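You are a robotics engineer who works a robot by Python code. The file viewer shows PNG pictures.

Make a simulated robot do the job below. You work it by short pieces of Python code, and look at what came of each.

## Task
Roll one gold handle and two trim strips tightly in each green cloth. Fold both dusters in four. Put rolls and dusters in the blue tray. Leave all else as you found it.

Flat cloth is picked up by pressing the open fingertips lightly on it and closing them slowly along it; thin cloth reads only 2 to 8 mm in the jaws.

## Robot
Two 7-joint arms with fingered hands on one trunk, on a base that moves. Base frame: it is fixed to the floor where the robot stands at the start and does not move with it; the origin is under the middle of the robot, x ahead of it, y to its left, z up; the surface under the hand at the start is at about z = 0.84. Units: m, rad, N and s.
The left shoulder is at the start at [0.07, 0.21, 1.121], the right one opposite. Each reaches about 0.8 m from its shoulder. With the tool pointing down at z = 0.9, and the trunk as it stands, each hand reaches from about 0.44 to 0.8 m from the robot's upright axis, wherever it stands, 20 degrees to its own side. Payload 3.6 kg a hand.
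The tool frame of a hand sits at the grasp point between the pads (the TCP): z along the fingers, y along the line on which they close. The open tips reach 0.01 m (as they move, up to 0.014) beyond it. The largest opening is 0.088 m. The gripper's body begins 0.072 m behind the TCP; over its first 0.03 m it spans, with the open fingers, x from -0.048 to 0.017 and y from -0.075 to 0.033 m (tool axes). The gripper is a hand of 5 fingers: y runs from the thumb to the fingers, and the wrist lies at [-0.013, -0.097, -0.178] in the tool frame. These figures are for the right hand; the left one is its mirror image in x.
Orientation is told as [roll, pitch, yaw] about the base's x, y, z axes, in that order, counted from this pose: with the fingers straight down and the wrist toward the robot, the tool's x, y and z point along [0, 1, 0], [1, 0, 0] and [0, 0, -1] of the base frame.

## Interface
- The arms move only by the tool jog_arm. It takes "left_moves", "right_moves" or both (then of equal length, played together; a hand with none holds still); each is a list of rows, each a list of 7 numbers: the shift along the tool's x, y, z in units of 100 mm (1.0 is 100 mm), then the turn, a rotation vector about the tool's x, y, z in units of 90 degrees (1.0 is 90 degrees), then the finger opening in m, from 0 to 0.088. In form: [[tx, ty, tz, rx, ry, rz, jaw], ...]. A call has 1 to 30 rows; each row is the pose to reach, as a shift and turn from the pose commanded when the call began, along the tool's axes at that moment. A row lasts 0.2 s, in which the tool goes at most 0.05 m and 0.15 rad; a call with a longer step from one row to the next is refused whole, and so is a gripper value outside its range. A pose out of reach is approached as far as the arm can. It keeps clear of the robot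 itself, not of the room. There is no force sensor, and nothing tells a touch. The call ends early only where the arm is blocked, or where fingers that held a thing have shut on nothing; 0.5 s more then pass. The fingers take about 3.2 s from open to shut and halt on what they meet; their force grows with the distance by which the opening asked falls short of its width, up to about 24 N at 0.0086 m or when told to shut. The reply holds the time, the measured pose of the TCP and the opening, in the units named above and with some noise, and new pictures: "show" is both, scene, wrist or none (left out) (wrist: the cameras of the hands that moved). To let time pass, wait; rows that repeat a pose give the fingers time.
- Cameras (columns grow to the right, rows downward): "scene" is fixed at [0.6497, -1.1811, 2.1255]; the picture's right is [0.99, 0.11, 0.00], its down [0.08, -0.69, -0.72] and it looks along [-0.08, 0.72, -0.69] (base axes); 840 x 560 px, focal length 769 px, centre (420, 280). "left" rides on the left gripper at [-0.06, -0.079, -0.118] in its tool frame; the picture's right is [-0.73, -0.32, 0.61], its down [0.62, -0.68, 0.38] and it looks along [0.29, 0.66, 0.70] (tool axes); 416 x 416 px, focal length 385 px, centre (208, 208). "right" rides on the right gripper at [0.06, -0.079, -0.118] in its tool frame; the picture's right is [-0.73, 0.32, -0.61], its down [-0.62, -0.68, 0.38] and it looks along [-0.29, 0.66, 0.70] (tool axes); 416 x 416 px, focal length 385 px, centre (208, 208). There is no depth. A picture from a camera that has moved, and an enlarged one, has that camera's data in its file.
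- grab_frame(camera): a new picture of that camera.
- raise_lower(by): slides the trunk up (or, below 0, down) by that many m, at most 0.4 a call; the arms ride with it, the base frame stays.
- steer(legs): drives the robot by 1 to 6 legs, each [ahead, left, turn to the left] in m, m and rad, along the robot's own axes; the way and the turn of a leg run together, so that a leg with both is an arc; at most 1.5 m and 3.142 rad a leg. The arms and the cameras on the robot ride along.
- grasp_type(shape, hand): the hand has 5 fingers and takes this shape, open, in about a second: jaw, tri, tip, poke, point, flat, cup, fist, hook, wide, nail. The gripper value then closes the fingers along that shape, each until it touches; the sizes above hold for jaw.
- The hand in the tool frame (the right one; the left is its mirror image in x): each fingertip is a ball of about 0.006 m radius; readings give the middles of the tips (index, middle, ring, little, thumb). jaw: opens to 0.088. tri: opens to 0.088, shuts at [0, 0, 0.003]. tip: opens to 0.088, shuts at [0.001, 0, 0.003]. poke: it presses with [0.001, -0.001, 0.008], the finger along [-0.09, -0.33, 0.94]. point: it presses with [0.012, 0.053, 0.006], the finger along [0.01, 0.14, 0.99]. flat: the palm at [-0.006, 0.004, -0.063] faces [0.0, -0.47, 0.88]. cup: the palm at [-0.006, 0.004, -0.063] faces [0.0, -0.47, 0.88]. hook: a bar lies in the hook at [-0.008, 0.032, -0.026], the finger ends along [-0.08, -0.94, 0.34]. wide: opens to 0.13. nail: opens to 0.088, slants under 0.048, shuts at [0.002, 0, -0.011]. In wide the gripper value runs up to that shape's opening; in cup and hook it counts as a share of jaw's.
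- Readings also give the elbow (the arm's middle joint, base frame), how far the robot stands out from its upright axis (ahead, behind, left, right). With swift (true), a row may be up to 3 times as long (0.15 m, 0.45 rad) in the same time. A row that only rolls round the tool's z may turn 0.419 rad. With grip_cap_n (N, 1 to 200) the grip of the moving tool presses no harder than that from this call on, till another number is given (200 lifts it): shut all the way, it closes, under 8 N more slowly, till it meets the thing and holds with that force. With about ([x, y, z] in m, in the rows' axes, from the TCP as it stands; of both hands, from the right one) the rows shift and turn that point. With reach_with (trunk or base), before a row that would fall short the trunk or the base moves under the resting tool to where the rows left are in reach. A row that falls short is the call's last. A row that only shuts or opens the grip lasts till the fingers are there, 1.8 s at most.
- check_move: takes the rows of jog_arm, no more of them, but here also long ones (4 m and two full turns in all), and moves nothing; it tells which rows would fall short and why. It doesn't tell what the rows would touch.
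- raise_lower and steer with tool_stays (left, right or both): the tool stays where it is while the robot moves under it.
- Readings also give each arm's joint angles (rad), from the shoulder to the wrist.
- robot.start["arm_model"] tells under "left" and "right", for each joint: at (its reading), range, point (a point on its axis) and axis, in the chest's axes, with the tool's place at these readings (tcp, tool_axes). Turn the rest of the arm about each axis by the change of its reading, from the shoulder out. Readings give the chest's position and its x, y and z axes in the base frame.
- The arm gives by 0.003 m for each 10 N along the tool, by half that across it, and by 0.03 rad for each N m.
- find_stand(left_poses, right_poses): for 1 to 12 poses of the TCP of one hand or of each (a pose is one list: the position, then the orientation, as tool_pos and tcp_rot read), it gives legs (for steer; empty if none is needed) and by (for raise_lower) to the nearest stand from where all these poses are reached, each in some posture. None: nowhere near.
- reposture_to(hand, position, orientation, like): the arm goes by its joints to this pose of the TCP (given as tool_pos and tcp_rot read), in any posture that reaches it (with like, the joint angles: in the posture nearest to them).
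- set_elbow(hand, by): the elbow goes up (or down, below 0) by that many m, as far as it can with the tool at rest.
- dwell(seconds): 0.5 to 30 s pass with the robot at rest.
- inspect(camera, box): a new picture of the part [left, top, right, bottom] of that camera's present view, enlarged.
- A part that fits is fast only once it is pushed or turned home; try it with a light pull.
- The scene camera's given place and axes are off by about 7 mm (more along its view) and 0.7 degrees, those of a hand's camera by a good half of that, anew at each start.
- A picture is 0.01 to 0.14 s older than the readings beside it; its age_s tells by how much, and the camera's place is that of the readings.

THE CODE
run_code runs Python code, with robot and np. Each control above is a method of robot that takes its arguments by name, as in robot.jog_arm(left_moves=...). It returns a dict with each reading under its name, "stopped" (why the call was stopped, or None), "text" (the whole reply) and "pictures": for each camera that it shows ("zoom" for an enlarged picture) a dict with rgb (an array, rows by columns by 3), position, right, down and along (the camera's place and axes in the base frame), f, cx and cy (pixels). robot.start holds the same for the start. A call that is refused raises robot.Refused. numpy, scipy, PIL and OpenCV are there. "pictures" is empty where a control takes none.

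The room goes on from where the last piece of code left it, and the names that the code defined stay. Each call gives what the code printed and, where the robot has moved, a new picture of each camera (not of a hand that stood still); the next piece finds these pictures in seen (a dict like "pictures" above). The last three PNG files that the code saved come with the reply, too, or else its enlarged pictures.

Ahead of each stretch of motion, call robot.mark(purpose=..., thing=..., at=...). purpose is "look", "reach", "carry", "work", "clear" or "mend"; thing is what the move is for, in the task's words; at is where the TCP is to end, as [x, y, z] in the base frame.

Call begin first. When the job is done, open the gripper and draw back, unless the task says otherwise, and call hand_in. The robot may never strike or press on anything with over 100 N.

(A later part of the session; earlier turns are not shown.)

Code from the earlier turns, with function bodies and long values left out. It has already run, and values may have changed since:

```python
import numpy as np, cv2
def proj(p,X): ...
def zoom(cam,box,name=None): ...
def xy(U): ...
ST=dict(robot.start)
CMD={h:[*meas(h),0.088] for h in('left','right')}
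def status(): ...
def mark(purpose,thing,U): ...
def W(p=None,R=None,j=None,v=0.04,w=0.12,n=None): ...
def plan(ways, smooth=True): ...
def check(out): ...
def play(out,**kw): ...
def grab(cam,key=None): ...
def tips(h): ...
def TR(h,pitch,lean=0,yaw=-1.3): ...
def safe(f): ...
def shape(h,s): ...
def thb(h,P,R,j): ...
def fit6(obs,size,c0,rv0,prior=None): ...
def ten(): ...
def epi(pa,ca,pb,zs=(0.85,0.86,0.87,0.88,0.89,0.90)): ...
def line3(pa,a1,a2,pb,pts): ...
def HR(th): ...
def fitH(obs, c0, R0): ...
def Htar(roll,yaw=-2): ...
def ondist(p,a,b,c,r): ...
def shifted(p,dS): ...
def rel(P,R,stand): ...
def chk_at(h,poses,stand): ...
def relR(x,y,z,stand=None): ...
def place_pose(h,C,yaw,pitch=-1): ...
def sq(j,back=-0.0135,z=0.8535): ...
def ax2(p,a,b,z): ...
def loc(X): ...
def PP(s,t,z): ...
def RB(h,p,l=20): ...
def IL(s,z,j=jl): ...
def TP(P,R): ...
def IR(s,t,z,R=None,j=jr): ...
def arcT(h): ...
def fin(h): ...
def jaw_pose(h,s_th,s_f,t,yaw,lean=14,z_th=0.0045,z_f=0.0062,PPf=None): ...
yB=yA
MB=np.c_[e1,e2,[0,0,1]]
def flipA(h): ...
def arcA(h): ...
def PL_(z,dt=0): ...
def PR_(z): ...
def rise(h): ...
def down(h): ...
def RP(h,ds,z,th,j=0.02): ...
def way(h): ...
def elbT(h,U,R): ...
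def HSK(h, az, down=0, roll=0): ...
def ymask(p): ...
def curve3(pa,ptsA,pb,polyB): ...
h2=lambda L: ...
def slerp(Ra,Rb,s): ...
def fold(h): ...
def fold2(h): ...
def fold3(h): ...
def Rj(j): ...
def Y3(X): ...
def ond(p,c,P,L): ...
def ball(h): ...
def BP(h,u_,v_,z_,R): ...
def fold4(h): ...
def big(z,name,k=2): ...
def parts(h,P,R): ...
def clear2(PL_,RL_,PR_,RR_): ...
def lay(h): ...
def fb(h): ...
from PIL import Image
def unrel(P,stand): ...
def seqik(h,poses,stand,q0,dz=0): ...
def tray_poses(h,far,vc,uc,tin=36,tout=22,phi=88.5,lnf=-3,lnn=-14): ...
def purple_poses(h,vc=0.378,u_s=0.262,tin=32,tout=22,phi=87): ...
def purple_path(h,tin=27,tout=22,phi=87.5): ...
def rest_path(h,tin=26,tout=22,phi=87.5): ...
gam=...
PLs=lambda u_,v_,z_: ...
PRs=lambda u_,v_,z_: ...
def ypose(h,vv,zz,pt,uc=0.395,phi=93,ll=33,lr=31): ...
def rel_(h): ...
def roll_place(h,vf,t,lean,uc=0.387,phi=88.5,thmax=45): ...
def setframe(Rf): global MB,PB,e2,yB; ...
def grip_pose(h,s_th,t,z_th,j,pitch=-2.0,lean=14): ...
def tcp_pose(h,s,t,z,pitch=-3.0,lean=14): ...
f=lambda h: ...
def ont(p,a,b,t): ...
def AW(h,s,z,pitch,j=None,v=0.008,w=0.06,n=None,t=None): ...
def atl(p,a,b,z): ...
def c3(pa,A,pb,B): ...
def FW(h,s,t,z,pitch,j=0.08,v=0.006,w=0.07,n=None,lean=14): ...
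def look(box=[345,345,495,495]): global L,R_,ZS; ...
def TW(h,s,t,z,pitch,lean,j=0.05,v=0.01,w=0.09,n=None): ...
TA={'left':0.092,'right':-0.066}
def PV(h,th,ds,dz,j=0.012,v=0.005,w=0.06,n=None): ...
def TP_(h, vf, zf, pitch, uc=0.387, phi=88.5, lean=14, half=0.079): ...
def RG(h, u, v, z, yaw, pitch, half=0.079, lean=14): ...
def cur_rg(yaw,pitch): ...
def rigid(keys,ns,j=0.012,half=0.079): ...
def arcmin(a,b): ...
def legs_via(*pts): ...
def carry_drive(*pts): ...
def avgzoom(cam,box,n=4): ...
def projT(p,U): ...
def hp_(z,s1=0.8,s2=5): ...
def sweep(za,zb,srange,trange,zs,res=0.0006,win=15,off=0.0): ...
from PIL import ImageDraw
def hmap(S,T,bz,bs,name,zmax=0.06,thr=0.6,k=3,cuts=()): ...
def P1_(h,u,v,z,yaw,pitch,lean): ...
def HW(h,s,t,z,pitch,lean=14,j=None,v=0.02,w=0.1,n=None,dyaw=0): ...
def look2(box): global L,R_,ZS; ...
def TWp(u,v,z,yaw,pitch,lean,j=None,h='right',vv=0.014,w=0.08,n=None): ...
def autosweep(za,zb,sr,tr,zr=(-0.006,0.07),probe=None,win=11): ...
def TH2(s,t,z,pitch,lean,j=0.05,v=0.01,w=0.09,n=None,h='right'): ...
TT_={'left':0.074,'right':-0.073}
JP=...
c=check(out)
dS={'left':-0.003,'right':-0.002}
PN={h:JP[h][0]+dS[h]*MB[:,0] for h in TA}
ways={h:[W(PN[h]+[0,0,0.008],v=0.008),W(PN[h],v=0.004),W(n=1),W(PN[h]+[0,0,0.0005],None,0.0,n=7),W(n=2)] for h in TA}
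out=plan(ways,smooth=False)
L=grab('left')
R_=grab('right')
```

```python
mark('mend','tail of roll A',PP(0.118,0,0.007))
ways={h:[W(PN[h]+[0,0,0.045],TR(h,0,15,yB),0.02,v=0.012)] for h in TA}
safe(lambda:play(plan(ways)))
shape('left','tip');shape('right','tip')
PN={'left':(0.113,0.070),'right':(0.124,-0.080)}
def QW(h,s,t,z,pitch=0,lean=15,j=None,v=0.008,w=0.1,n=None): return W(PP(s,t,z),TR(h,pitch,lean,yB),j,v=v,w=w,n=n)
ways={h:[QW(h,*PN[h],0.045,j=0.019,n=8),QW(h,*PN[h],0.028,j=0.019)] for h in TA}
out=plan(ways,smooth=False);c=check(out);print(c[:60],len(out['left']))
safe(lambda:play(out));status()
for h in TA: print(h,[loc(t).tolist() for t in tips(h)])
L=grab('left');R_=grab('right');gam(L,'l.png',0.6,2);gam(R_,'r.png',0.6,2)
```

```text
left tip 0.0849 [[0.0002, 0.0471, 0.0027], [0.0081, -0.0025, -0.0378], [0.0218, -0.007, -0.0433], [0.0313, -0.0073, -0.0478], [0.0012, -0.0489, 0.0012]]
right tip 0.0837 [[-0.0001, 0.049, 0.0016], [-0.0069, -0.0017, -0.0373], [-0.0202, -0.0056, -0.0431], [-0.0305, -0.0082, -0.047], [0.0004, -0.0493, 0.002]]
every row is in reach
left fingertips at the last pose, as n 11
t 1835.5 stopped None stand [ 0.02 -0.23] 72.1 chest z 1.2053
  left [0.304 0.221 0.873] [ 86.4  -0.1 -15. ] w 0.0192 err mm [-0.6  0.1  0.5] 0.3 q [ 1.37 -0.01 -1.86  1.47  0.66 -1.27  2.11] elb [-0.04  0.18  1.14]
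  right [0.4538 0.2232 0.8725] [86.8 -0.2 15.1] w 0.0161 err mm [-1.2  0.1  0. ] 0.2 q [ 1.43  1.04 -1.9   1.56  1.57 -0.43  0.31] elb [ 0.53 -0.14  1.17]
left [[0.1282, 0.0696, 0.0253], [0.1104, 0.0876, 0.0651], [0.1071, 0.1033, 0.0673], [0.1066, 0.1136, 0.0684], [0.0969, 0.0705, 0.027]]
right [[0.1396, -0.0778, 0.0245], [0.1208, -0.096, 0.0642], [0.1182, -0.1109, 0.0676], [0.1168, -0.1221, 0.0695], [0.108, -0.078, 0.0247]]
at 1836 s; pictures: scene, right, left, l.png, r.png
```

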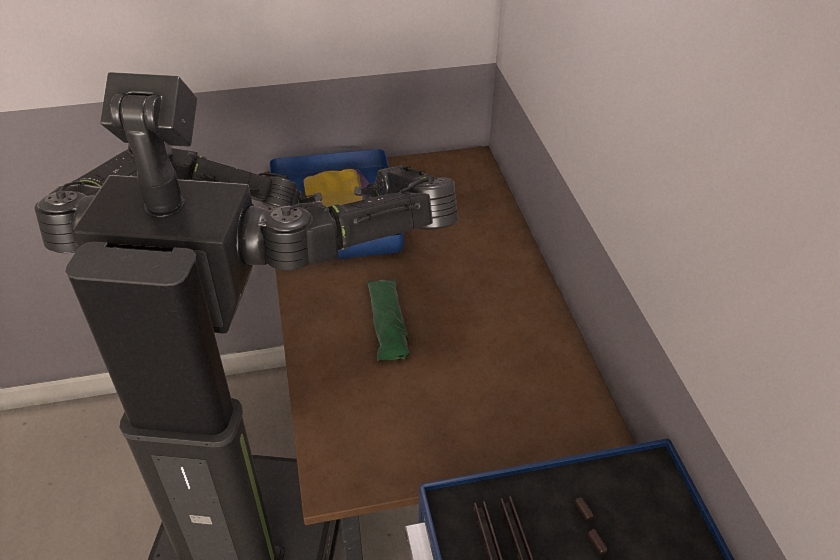

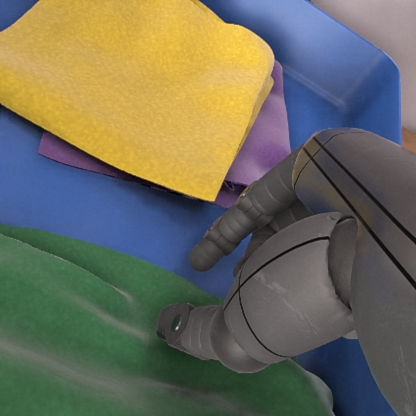

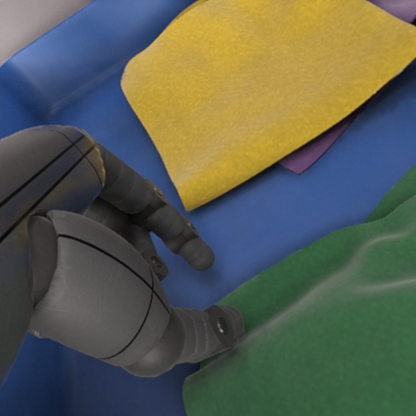

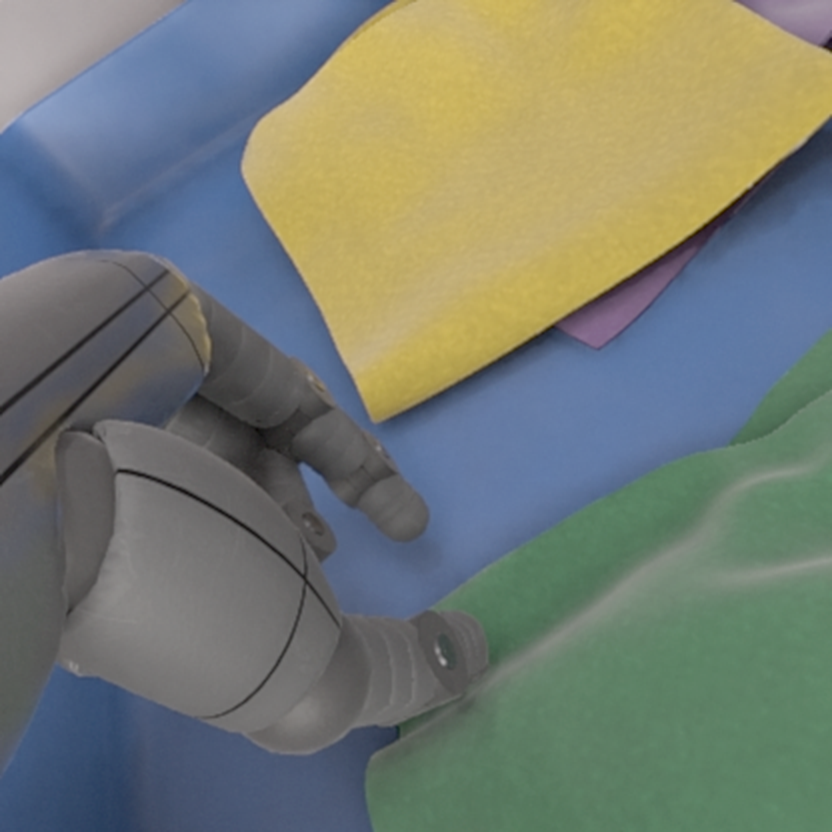

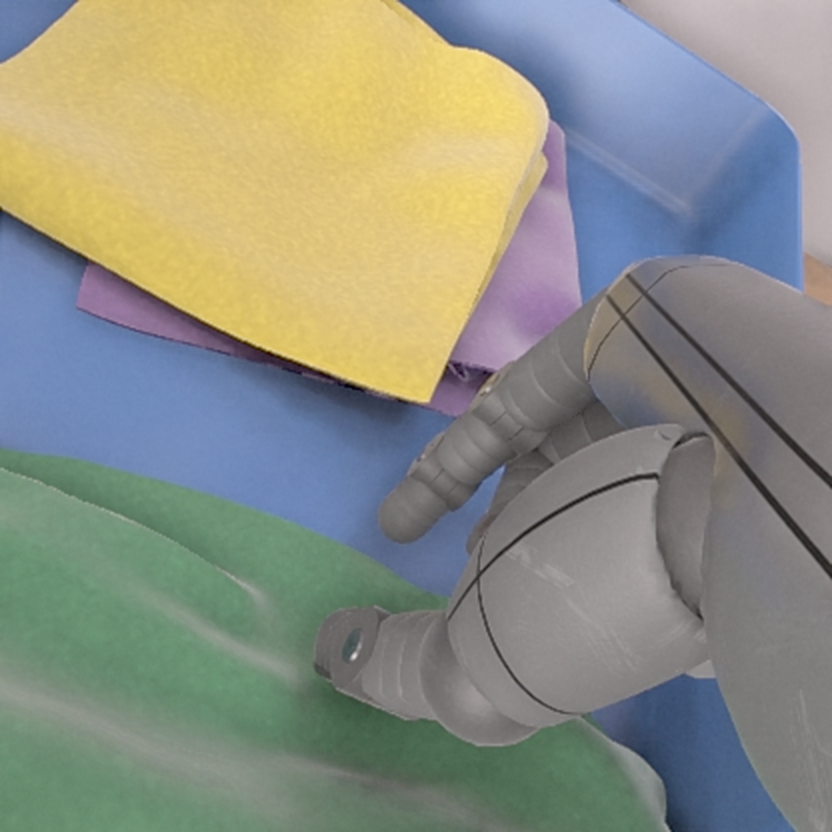

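```python
print('L',[atl(L,*c,0.01).tolist() for c in((220,302),(260,273))],'R',[atl(R_,*c,0.001).tolist() for c in((150,262),(197,286),(223,300))])
PN={'left':(0.1135,0.070),'right':(0.125,-0.080)}
ways={h:[QW(h,*PN[h],0.014,j=0.019,v=0.007),QW(h,*PN[h],0.0072,j=0.019,v=0.0035),W(n=1),QW(h,PN[h][0]+0.001,PN[h][1],0.0078,j=0.0,n=8),W(n=2)] for h in TA}
out=plan(ways,smooth=False)
safe(lambda:play(out,grip_cap_n=20));status()
for h in TA: print(h,[loc(t).tolist() for t in tips(h)][::4])
L=grab('left');R_=grab('right');gam(L,'l.png',0.6,2);gam(R_,'r.png',0.6,2)
```

```text
L [[0.1135, 0.0727, 0.01], [0.1163, 0.052, 0.01]] R [[0.1366, -0.0601, 0.001], [0.1379, -0.0849, 0.001], [0.1383, -0.0992, 0.001]]
t 1841.0 stopped None stand [ 0.02 -0.23] 72.1 chest z 1.2037
  left [0.3035 0.222  0.854 ] [ 86.4  -0.1 -15.1] w 0.0028 err mm [-1.2 -0.4  1.7] 0.3 q [ 1.34 -0.02 -1.9   1.43  0.64 -1.23  2.12] elb [-0.03  0.17  1.13]
  right [0.4538 0.2249 0.8529] [86.8 -0.2 15.1] w 0.0034 err mm [-1.3 -0.3  0.6] 0.2 q [ 1.41  1.01 -1.94  1.51  1.61 -0.38  0.28] elb [ 0.53 -0.13  1.16]
left [[0.1189, 0.069, 0.0068], [0.1073, 0.0693, 0.0075]]
right [[0.1259, -0.077, 0.0074], [0.1246, -0.0823, 0.0083]]
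at 1841 s; pictures: scene, right, left, l.png, r.png
```

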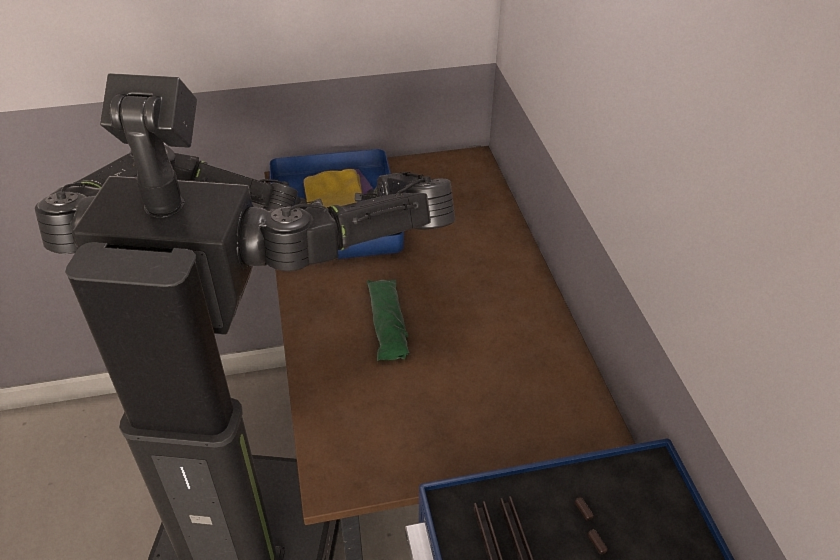

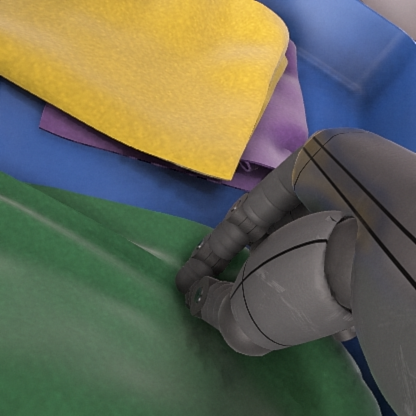

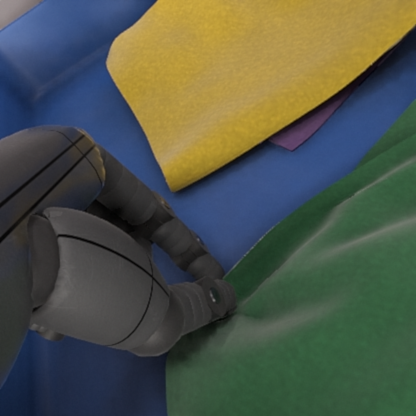

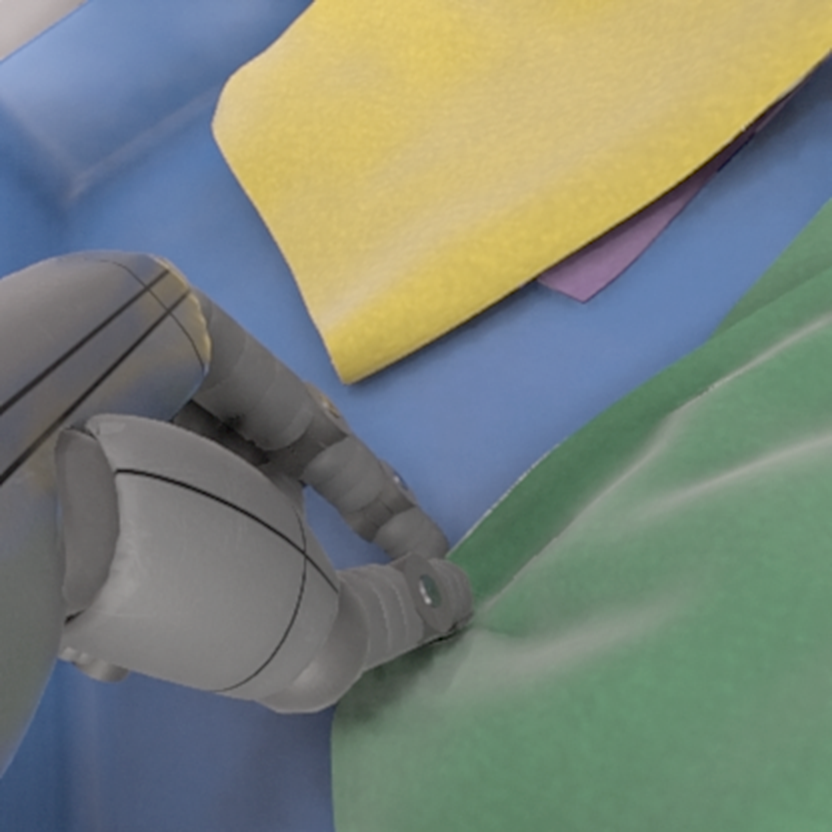

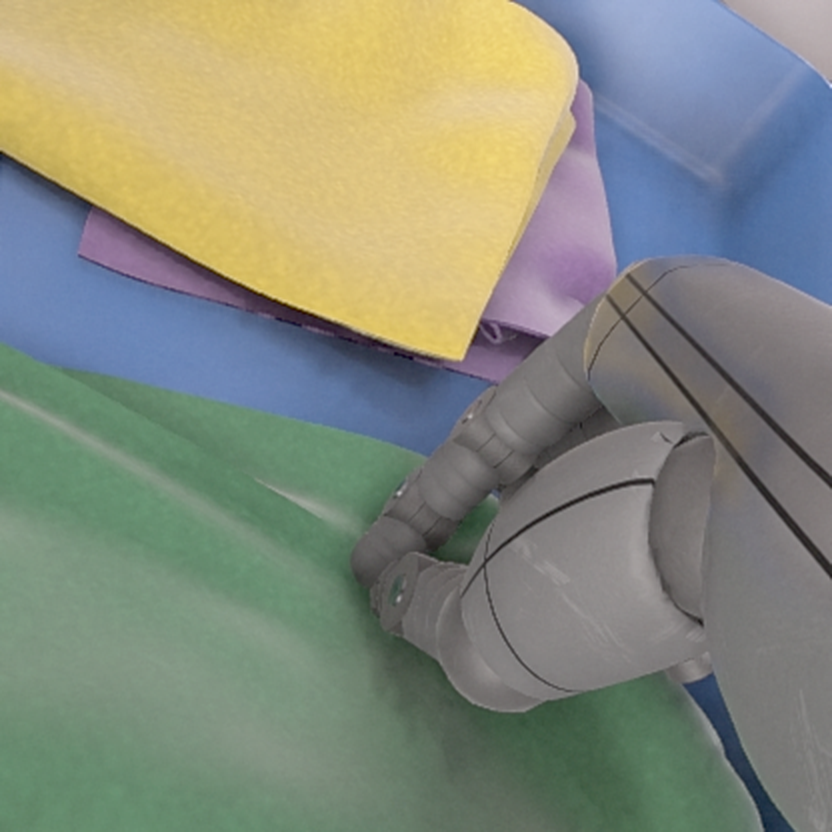

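```python
import inspect as _insp
status()
```

```text
t 1841.0 stopped None stand [ 0.02 -0.23] 72.1 chest z 1.2037
  left [0.3035 0.222  0.854 ] [ 86.4  -0.1 -15.1] w 0.0028 err mm [-1.2 -0.4  1.7] 0.3 q [ 1.34 -0.02 -1.9   1.43  0.64 -1.23  2.12] elb [-0.03  0.17  1.13]
  right [0.4538 0.2249 0.8529] [86.8 -0.2 15.1] w 0.0034 err mm [-1.3 -0.3  0.6] 0.2 q [ 1.41  1.01 -1.94  1.51  1.61 -0.38  0.28] elb [ 0.53 -0.13  1.16]
at 1841 s; pictures: none, as the robot has not moved
```

```python
pl=grab('left');pr=grab('right')
def two(pa,pb,name,g=0.7,k=2):
    a=np.hstack([pa['rgb'],pb['rgb']]);a=(255*(a/255.)**g).astype(np.uint8);im=Image.fromarray(a);im.resize((im.width*k,im.height*k),Image.LANCZOS).save(name)
two(pl,pr,'a.png')
z=zoom('scene',[240,110,480,380]);gam(z,'b.png',0.8,1)
for h in('left','right'): print(h,loc(CMD[h][0]),CMD[h][2]);print(loc(tips(h)))
```

```text
left [0.1145 0.07   0.0078] 0.0
[[0.1189 0.069  0.0068]
 [0.1118 0.0906 0.0551]
 [0.1096 0.1065 0.0571]
 [0.1098 0.1173 0.0585]
 [0.1073 0.0693 0.0075]]
right [ 0.126  -0.08    0.0078] 0.0
[[ 0.1259 -0.077   0.0074]
 [ 0.124  -0.0979  0.054 ]
 [ 0.1219 -0.1137  0.0557]
 [ 0.1225 -0.1241  0.0575]
 [ 0.1246 -0.0823  0.0083]]
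at 1841 s; pictures: a.png, b.png
```

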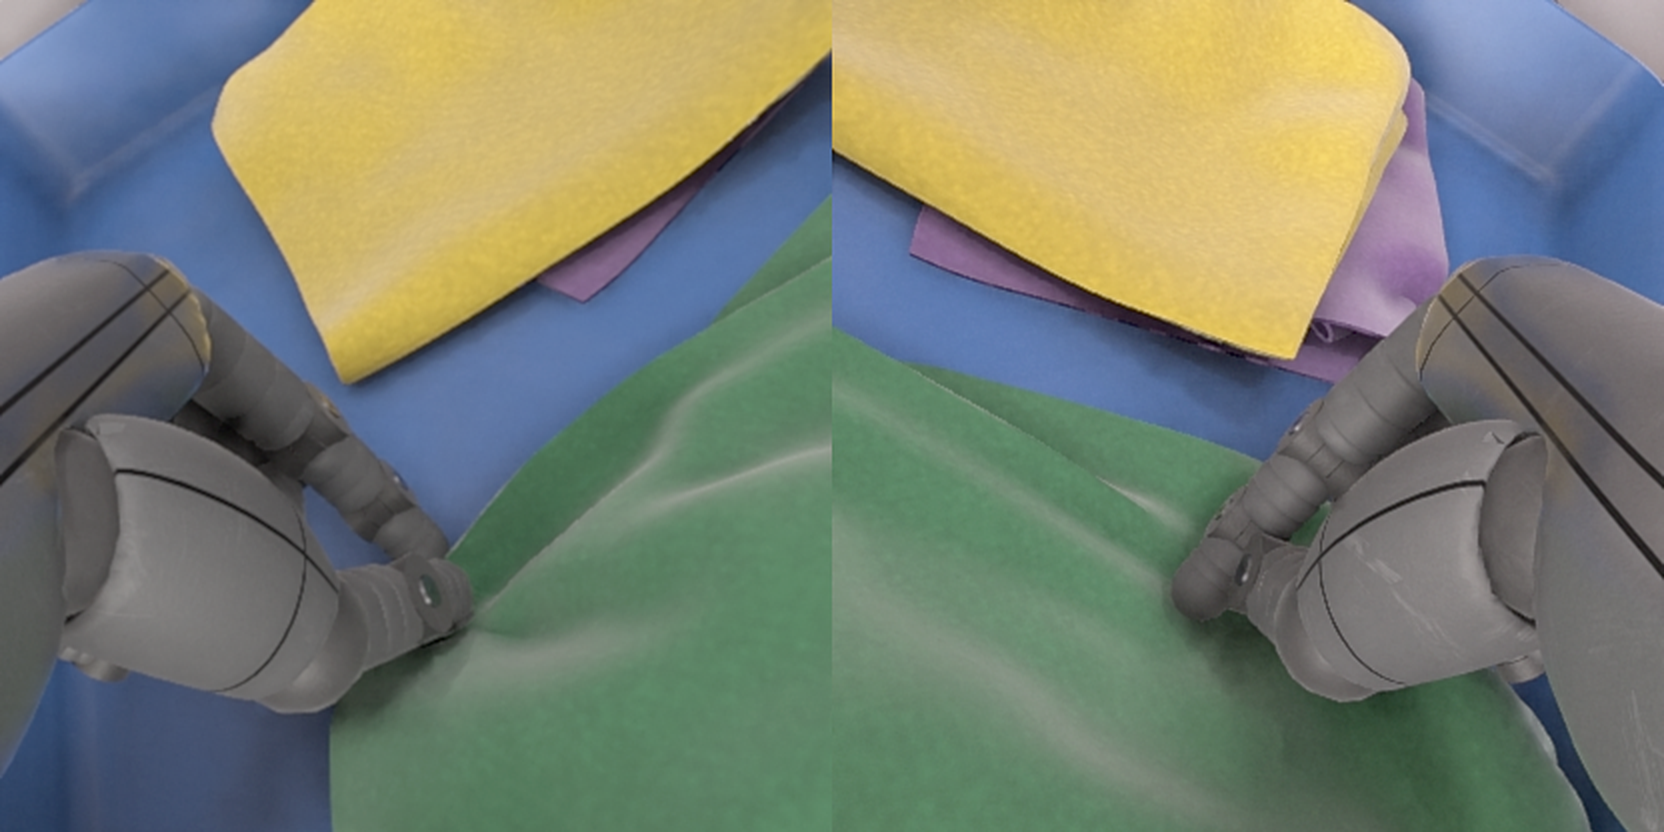

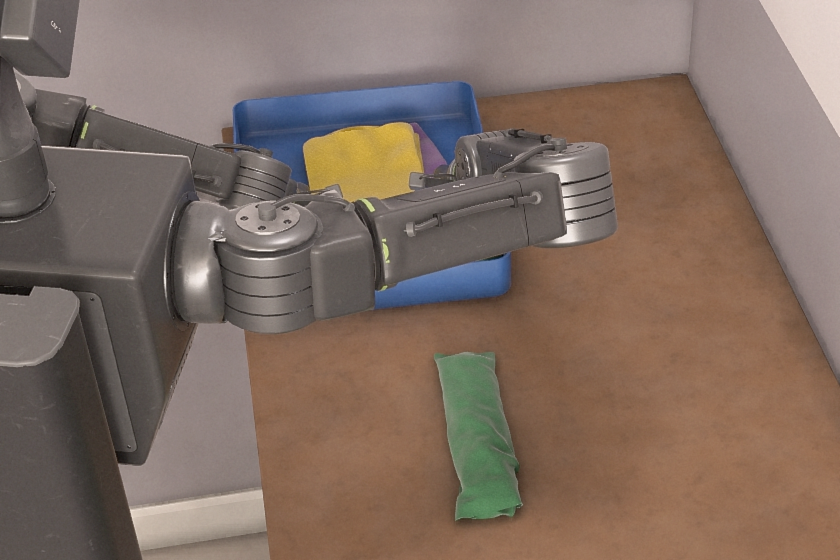

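```python
mark('work','green cloth of the first roll',PP(0.12,0,0.028))
o=plan({'left':[QW('left',0.1195,0.070,0.026,0,15,0.0,v=0.005)],'right':[QW('right',0.128,-0.080,0.026,0,15,0.0,v=0.005)]})
print(check(o)[:80]);safe(lambda:play(o));status()
pl=grab('left');pr=grab('right');two(pl,pr,'a.png')
for h in('left','right'): print(h);print(loc(tips(h))[[0,4]])
```

```text
every row is in reach
left fingertips at the last pose, as now bent (base frame)
STOP stopped in row 3 (right hand): the held thing left the tool; the commanded pose is now the measured one [] t: 1842.3
left_tool_pos: [0.2163, 0.3106, 0.8648]
left_tcp_rot: [-0.262, -0.002, 1.831]
left_grip_width: 0.0028
left_shape: tip
left_fingertips: [[-0.0014, 0.0048, 0.0032], [0.0068, -0.0023, -0.0491], [0.0217, -0.0045, -0.0552], [0.0317, -0.0044, -0.0593], [-0.0013, -0.0068, 0.0024]]
left_joint angles: [1.363, -0.01, -1.878, 1.445, 0.656, -1.243, 2.105]
left_elbow: [-0.089, 0.154, 1.132]
right_tool_pos: [0.3584, 0.3585, 0.8652]
right_tcp_rot: [0.264, -0.005, 1.838]
right_grip_width: 0.0
right_shape: tip
right_fingertips: [[0.0041, -0.0072, -0.0008], [-0.0069, -0.0018, -0.0421], [-0.0208, -0.00
t 1842.3 stopped stopped in row 3 (right hand): the held thing left the tool; the commanded pose is now the measured one stand [ 0.02 -0.23] 72.1 chest z 1.2037
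  left [0.3037 0.2259 0.8648] [ 86.4  -0.1 -15. ] w 0.0028 err mm [-1.3 -1.4 -5.7] 0.3 q [ 1.36 -0.01 -1.88  1.44  0.66 -1.24  2.1 ] elb [-0.04  0.17  1.13]
  right [0.4536 0.2263 0.8652] [86.8 -0.3 15.1] w 0.0 err mm [-1.6 -0.9 -5.3] 0.3 q [ 1.44  1.02 -1.93  1.53  1.59 -0.4   0.3 ] elb [ 0.53 -0.14  1.17]
t 1842.3 stopped stopped in row 3 (right hand): the held thing left the tool; the commanded pose is now the measured one stand [ 0.02 -0.23] 72.1 chest z 1.2037
  left [0.3037 0.2259 0.8648] [ 86.4  -0.1 -15. ] w 0.0028 err mm [0. 0. 0.] 0.0 q [ 1.36 -0.01 -1.88  1.44  0.66 -1.24  2.1 ] elb [-0.04  0.17  1.13]
  right [0.4536 0.2263 0.8652] [86.8 -0.3 15.1] w 0.0 err mm [0. 0. 0.] 0.0 q [ 1.44  1.02 -1.93  1.53  1.59 -0.4   0.3 ] elb [ 0.53 -0.14  1.17]
left
[[0.1228 0.069  0.0176]
 [0.1112 0.0694 0.0183]]
right
[[ 0.1198 -0.0747  0.0225]
 [ 0.1311 -0.0832  0.0204]]
at 1842 s; pictures: scene, right, left, a.png
```

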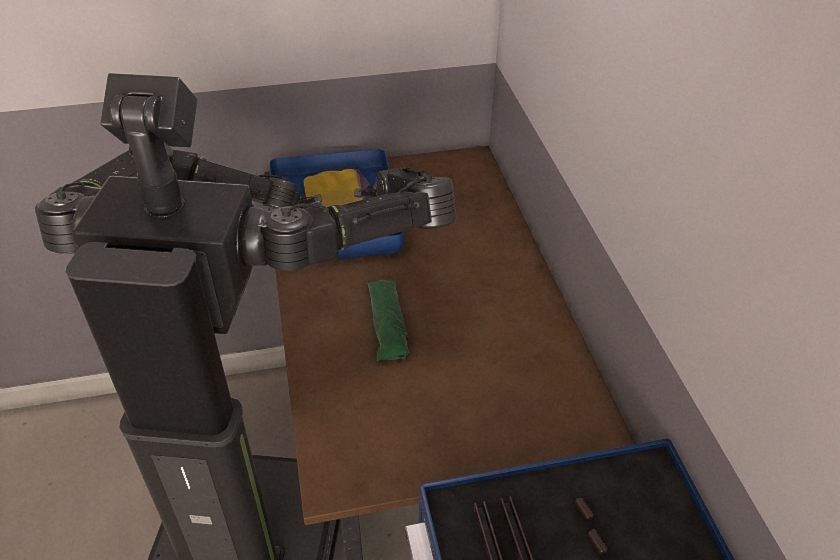

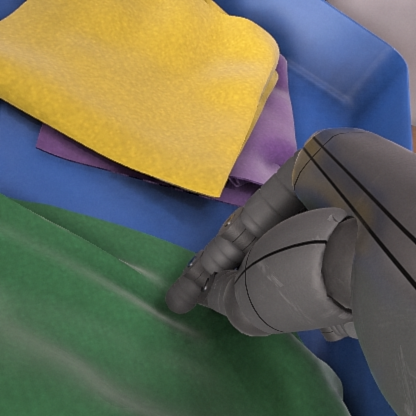

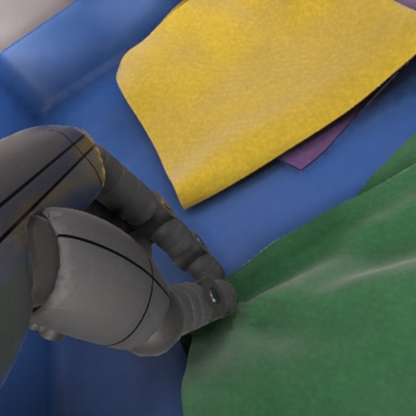

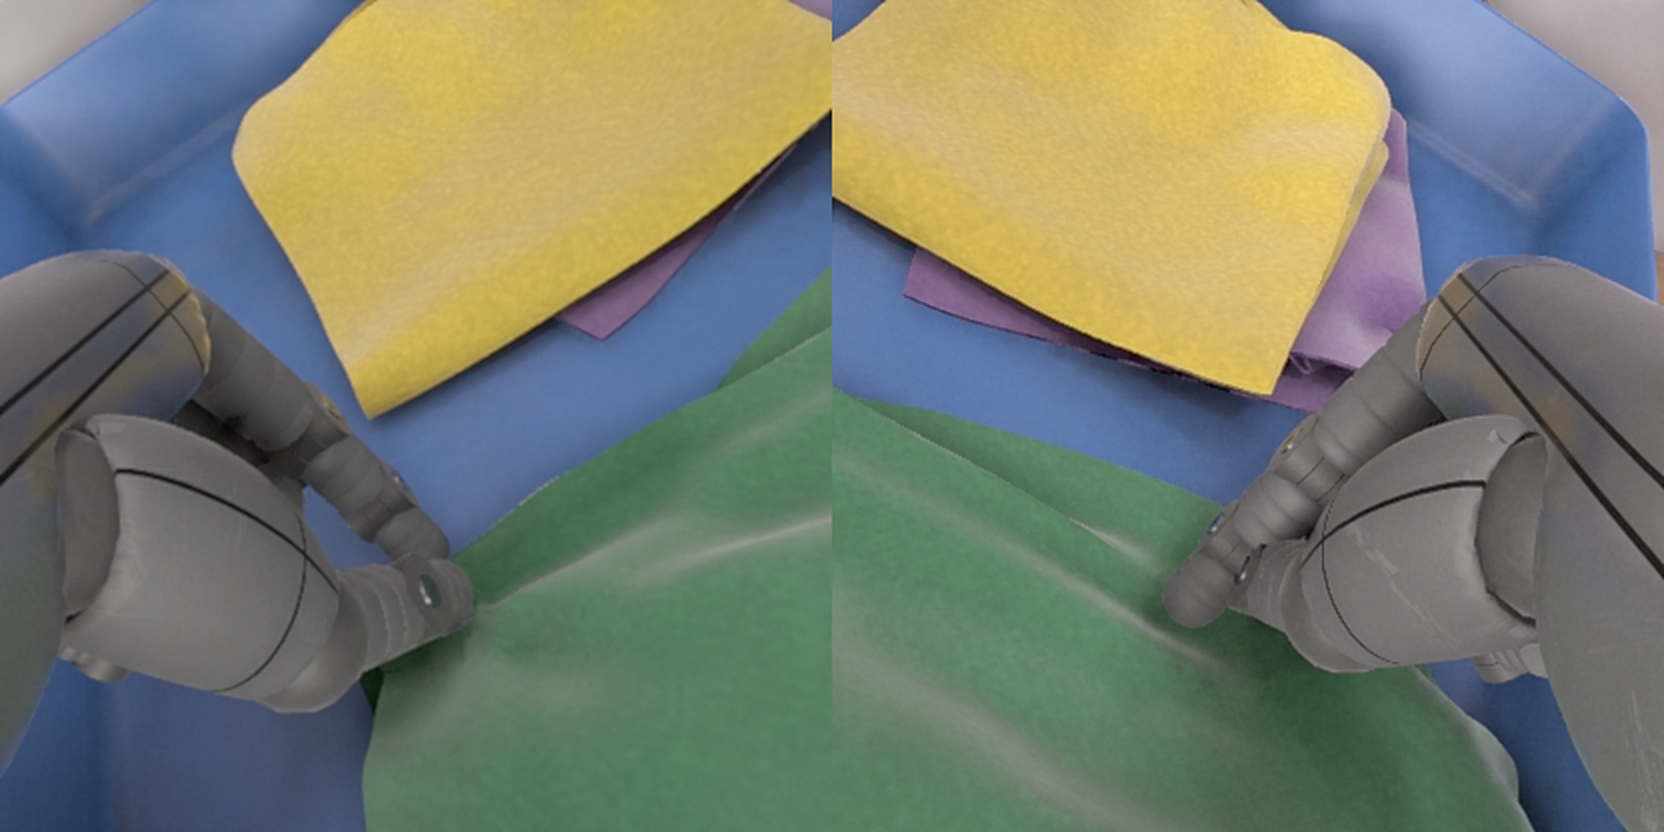

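```python
CMD['left'][2]=0.0;CMD['right'][2]=0.0
mark('mend','green cloth of the first roll',PP(0.129,-0.08,0.02))
o=plan({'right':[QW('right',0.129,-0.080,0.020,0,15,0.028,n=6)]})
print(check(o)[:30]);safe(lambda:play(o));status()
print(loc(tips('right'))[[0,4]])
pl=grab('left');pr=grab('right')
def ovl(p,pts,col='red',k=2,g=0.7):
    a=(255*(p['rgb']/255.)**g).astype(np.uint8);im=Image.fromarray(a);im=im.resize((im.width*k,im.height*k),Image.LANCZOS);dr=ImageDraw.Draw(im)
    for q in pts:
        X=xy(PP(*q));c=proj(p,X)
        dr.ellipse([c[0]*k-2,c[1]*k-2,c[0]*k+2,c[1]*k+2],fill=col);dr.text((c[0]*k+3,c[1]*k-10),'%d,%d'%(round(q[0]*100),round(q[1]*100)),fill=col)
    return im
```

```text
every row is in reach
right fi
t 1844.2 stopped None stand [ 0.02 -0.23] 72.1 chest z 1.2037
  left [0.3037 0.226  0.8648] [ 86.4  -0.1 -15. ] w 0.0028 err mm [0.  0.1 0. ] 0.0 q [ 1.36 -0.01 -1.88  1.44  0.66 -1.24  2.11] elb [-0.04  0.17  1.13]
  right [0.4555 0.2283 0.8643] [86.8 -0.2 15.1] w 0.0273 err mm [ 0.2  0.1 -0.2] 0.2 q [ 1.43  1.01 -1.92  1.52  1.61 -0.41  0.28] elb [ 0.53 -0.13  1.17]
[[ 0.1489 -0.0791  0.0158]
 [ 0.1085 -0.0796  0.0178]]
at 1844 s; pictures: scene, right
```

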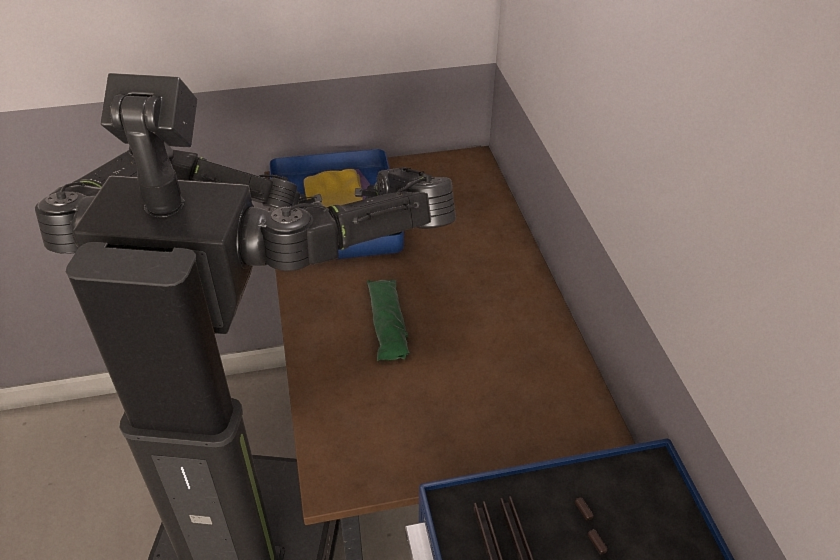

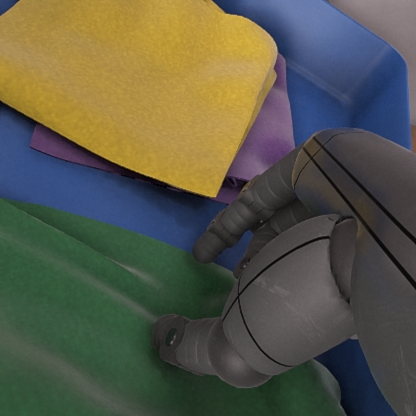

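```python
def ovl(p,pts,col='red',k=2,g=0.7):
    a=(255*(p['rgb']/255.)**g).astype(np.uint8);im=Image.fromarray(a);im=im.resize((im.width*k,im.height*k),Image.LANCZOS);dr=ImageDraw.Draw(im)
    for q in pts:
        c=projT(p,PP(*q))
        dr.ellipse([c[0]*k-2,c[1]*k-2,c[0]*k+2,c[1]*k+2],fill=col);dr.text((c[0]*k+3,c[1]*k-10),'%d,%d'%(round(q[0]*100),round(q[1]*100)),fill=col)
    return im
pts=[(s,t,0.001) for s in np.arange(0.08,0.181,0.02) for t in np.arange(-0.14,0.1,0.02)]
a=ovl(pl,pts);b=ovl(pr,pts);c=Image.new('RGB',(a.width*2,a.height));c.paste(a,(0,0));c.paste(b,(a.width,0));c.save('a.png')
```

```text
at 1844 s; pictures: a.png
```

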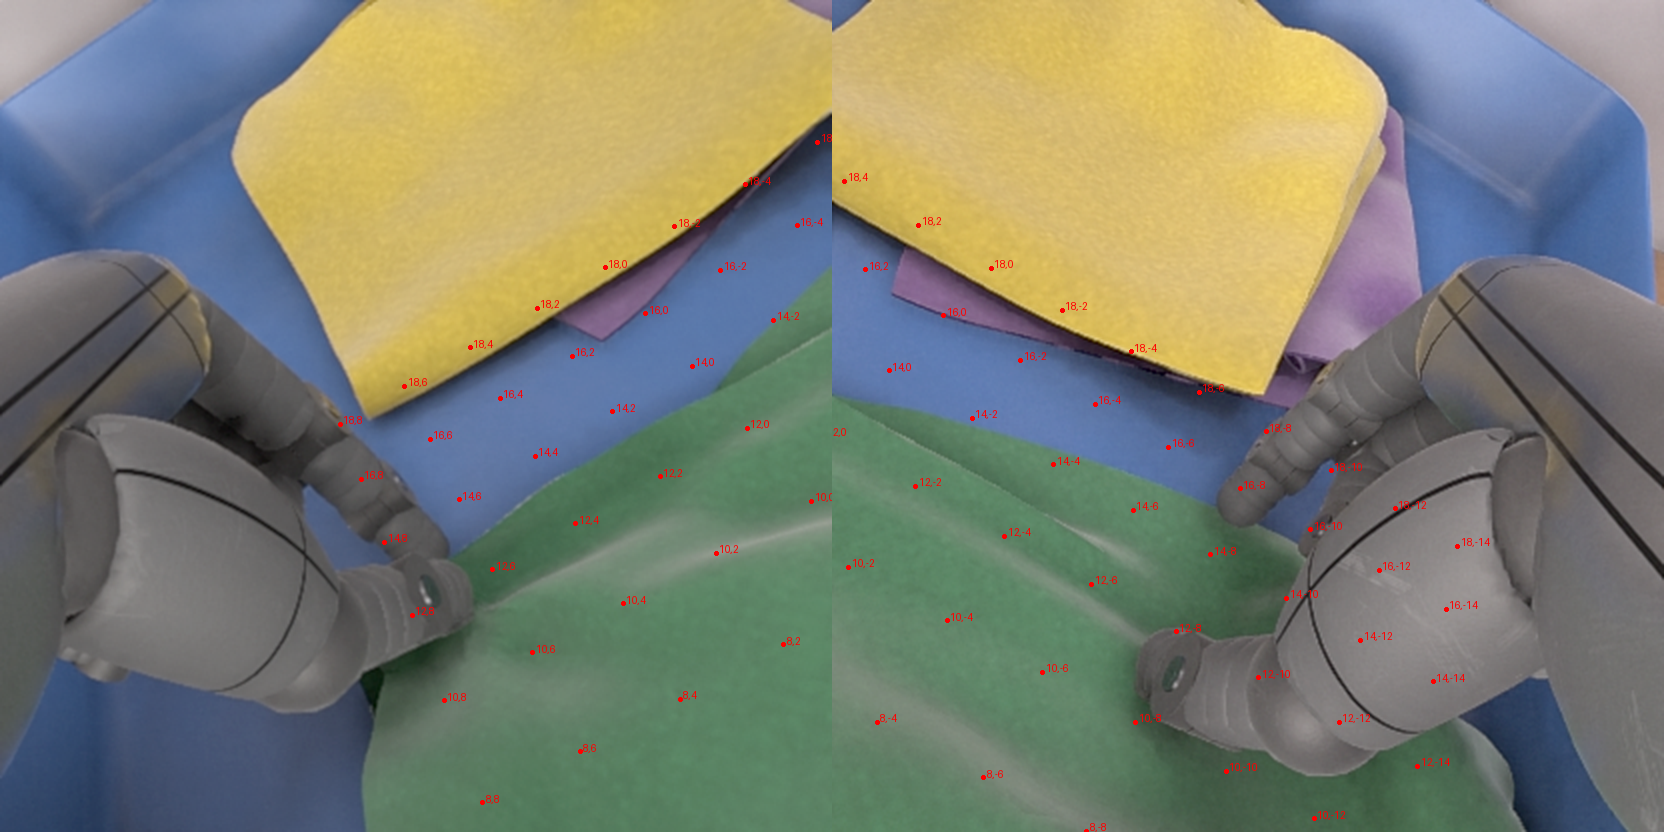

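```python
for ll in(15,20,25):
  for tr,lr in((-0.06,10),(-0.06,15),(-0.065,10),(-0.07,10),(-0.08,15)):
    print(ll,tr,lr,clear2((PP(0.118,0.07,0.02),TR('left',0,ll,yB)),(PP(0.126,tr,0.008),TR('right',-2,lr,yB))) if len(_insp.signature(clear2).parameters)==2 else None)
```

```text
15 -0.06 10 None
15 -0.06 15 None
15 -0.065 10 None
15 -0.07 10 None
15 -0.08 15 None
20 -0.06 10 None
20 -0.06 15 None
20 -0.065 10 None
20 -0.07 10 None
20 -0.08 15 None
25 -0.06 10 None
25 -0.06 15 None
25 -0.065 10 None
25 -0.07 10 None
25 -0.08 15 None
at 1844 s; pictures: none, as the robot has not moved
```

```python
for ll in(15,20,25):
  for tr,lr in((-0.06,10),(-0.06,15),(-0.065,10),(-0.07,10),(-0.08,15)):
    print(ll,tr,lr,clear2(PP(0.118,0.07,0.02),TR('left',0,ll,yB),PP(0.126,tr,0.008),TR('right',-2,lr,yB))[:2])
  r=seqik('left',[(PP(0.118,0.07,0.02),TR('left',0,ll,yB))],(0.02,-0.23,72.1),ST['left_joint angles']);print(np.round(r[0][0],4),np.round(r[0][1],3),np.round(r[0][3],2))
```

```text
15 -0.06 10 [(0.066, 'cam', 'cam'), (0.131, 'tcp', 'tcp')]
15 -0.06 15 [(0.077, 'cam', 'cam'), (0.131, 'tcp', 'tcp')]
15 -0.065 10 [(0.071, 'cam', 'cam'), (0.136, 'tcp', 'tcp')]
15 -0.07 10 [(0.076, 'cam', 'cam'), (0.141, 'tcp', 'tcp')]
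15 -0.08 15 [(0.096, 'cam', 'cam'), (0.151, 'tcp', 'tcp')]
0.0 0.179 [ 1.36 -0.02 -1.88  1.43  0.67 -1.23  2.11]
20 -0.06 10 [(0.078, 'cam', 'cam'), (0.131, 'tcp', 'tcp')]
20 -0.06 15 [(0.088, 'cam', 'cam'), (0.131, 'tcp', 'tcp')]
20 -0.065 10 [(0.083, 'cam', 'cam'), (0.136, 'tcp', 'tcp')]
20 -0.07 10 [(0.088, 'cam', 'cam'), (0.141, 'tcp', 'tcp')]
20 -0.08 15 [(0.108, 'cam', 'cam'), (0.151, 'tcp', 'tcp')]
0.0 0.218 [ 1.33  0.03 -1.86  1.48  0.58 -1.2   2.16]
25 -0.06 10 [(0.089, 'cam', 'cam'), (0.131, 'tcp', 'tcp')]
25 -0.06 15 [(0.1, 'cam', 'cam'), (0.131, 'tcp', 'tcp')]
25 -0.065 10 [(0.094, 'cam', 'cam'), (0.136, 'tcp', 'tcp')]
25 -0.07 10 [(0.099, 'cam', 'cam'), (0.141, 'tcp', 'tcp')]
25 -0.08 15 [(0.119, 'cam', 'cam'), (0.151, 'tcp', 'tcp')]
0.0 0.23 [ 1.23  0.1  -1.76  1.52  0.45 -1.18  2.16]
at 1844 s; pictures: none, as the robot has not moved
```

```python
mark('reach','green cloth of the first roll',PP(0.1255,-0.064,0.0085))
o=plan({'left':[QW('left',0.120,0.073,0.021,0,25,0.0,v=0.005,w=0.05),QW('left',0.120,0.073,0.021,0,25,0.0,n=3)],
        'right':[QW('right',0.1265,-0.064,0.019,-3,10,0.023,v=0.005),QW('right',0.1255,-0.064,0.0082,-3,10,0.023,v=0.004)]})
print(check(o)[:30]);ok=safe(lambda:play(o));status();print(loc(tips('right'))[[0,4]])
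pl=grab('left');pr=grab('right');two(pl,pr,'a.png')
```

```text
every row is in reach
left fin
t 1845.9 stopped None stand [ 0.02 -0.23] 72.1 chest z 1.2038
  left [0.3016 0.2279 0.8657] [ 86.4   0.1 -24.9] w 0.0028 err mm [-0.4 -0.1  0.2] 0.3 q [ 1.32  0.09 -1.86  1.54  0.51 -1.14  2.24] elb [-0.07  0.18  1.12]
  right [0.4391 0.2251 0.8551] [87.  -2.8  9.9] w 0.0245 err mm [-0.  -0.5  2.4] 0.3 q [ 1.42  1.01 -1.94  1.62  1.13 -0.39  0.7 ] elb [ 0.53 -0.13  1.17]
[[ 0.1427 -0.0634  0.0083]
 [ 0.1073 -0.0637  0.0078]]
at 1846 s; pictures: scene, right, left, a.png
```

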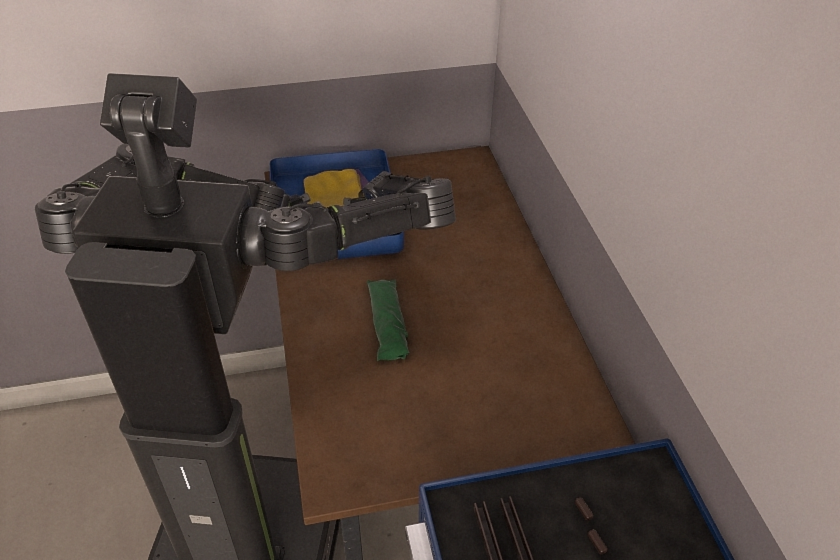

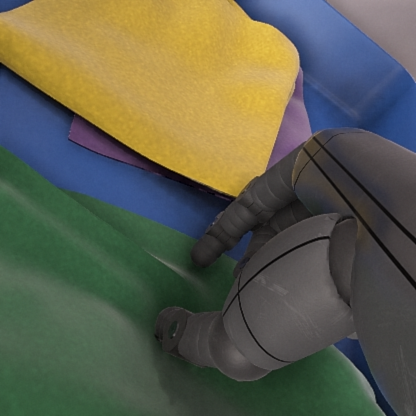

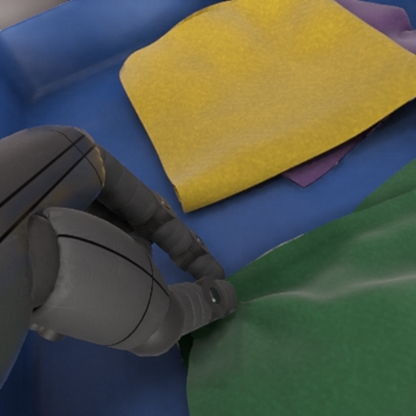

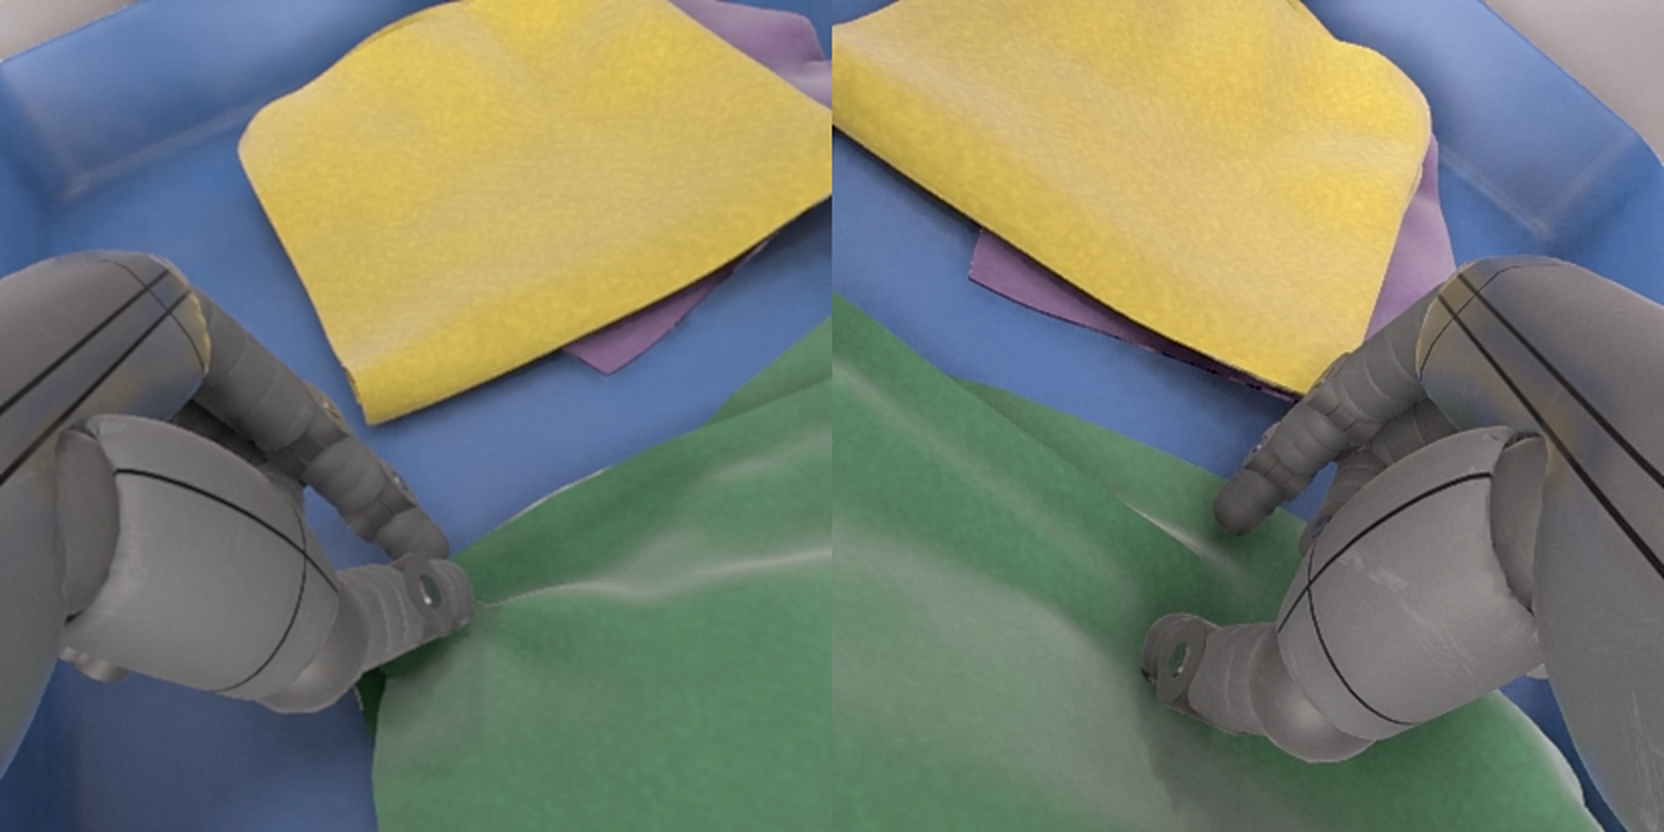

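```python
mark('work','green cloth of the first roll',PP(0.1255,-0.064,0.009))
o=plan({'right':[QW('right',0.1255,-0.064,0.0088,-2,10,0.0,n=8)]})
ok=safe(lambda:play(o,grip_cap_n=14));status();print(loc(tips('right'))[[0,4]])
pl=grab('left');pr=grab('right');two(pl,pr,'a.png')
```

```text
t 1848.1 stopped None stand [ 0.02 -0.23] 72.1 chest z 1.2037
  left [0.3019 0.2281 0.8655] [ 86.4   0.2 -24.8] w 0.0028 err mm [-0.2  0.1  0. ] 0.4 q [ 1.32  0.09 -1.86  1.54  0.51 -1.14  2.23] elb [-0.07  0.18  1.12]
  right [0.4391 0.2255 0.8538] [87.  -2.2 10. ] w 0.0071 err mm [ 0.  -0.1  0.5] 0.3 q [ 1.43  1.01 -1.95  1.62  1.16 -0.39  0.68] elb [ 0.53 -0.13  1.17]
[[ 0.13   -0.0627  0.0085]
 [ 0.1195 -0.0622  0.0085]]
at 1848 s; pictures: scene, right, a.png
```

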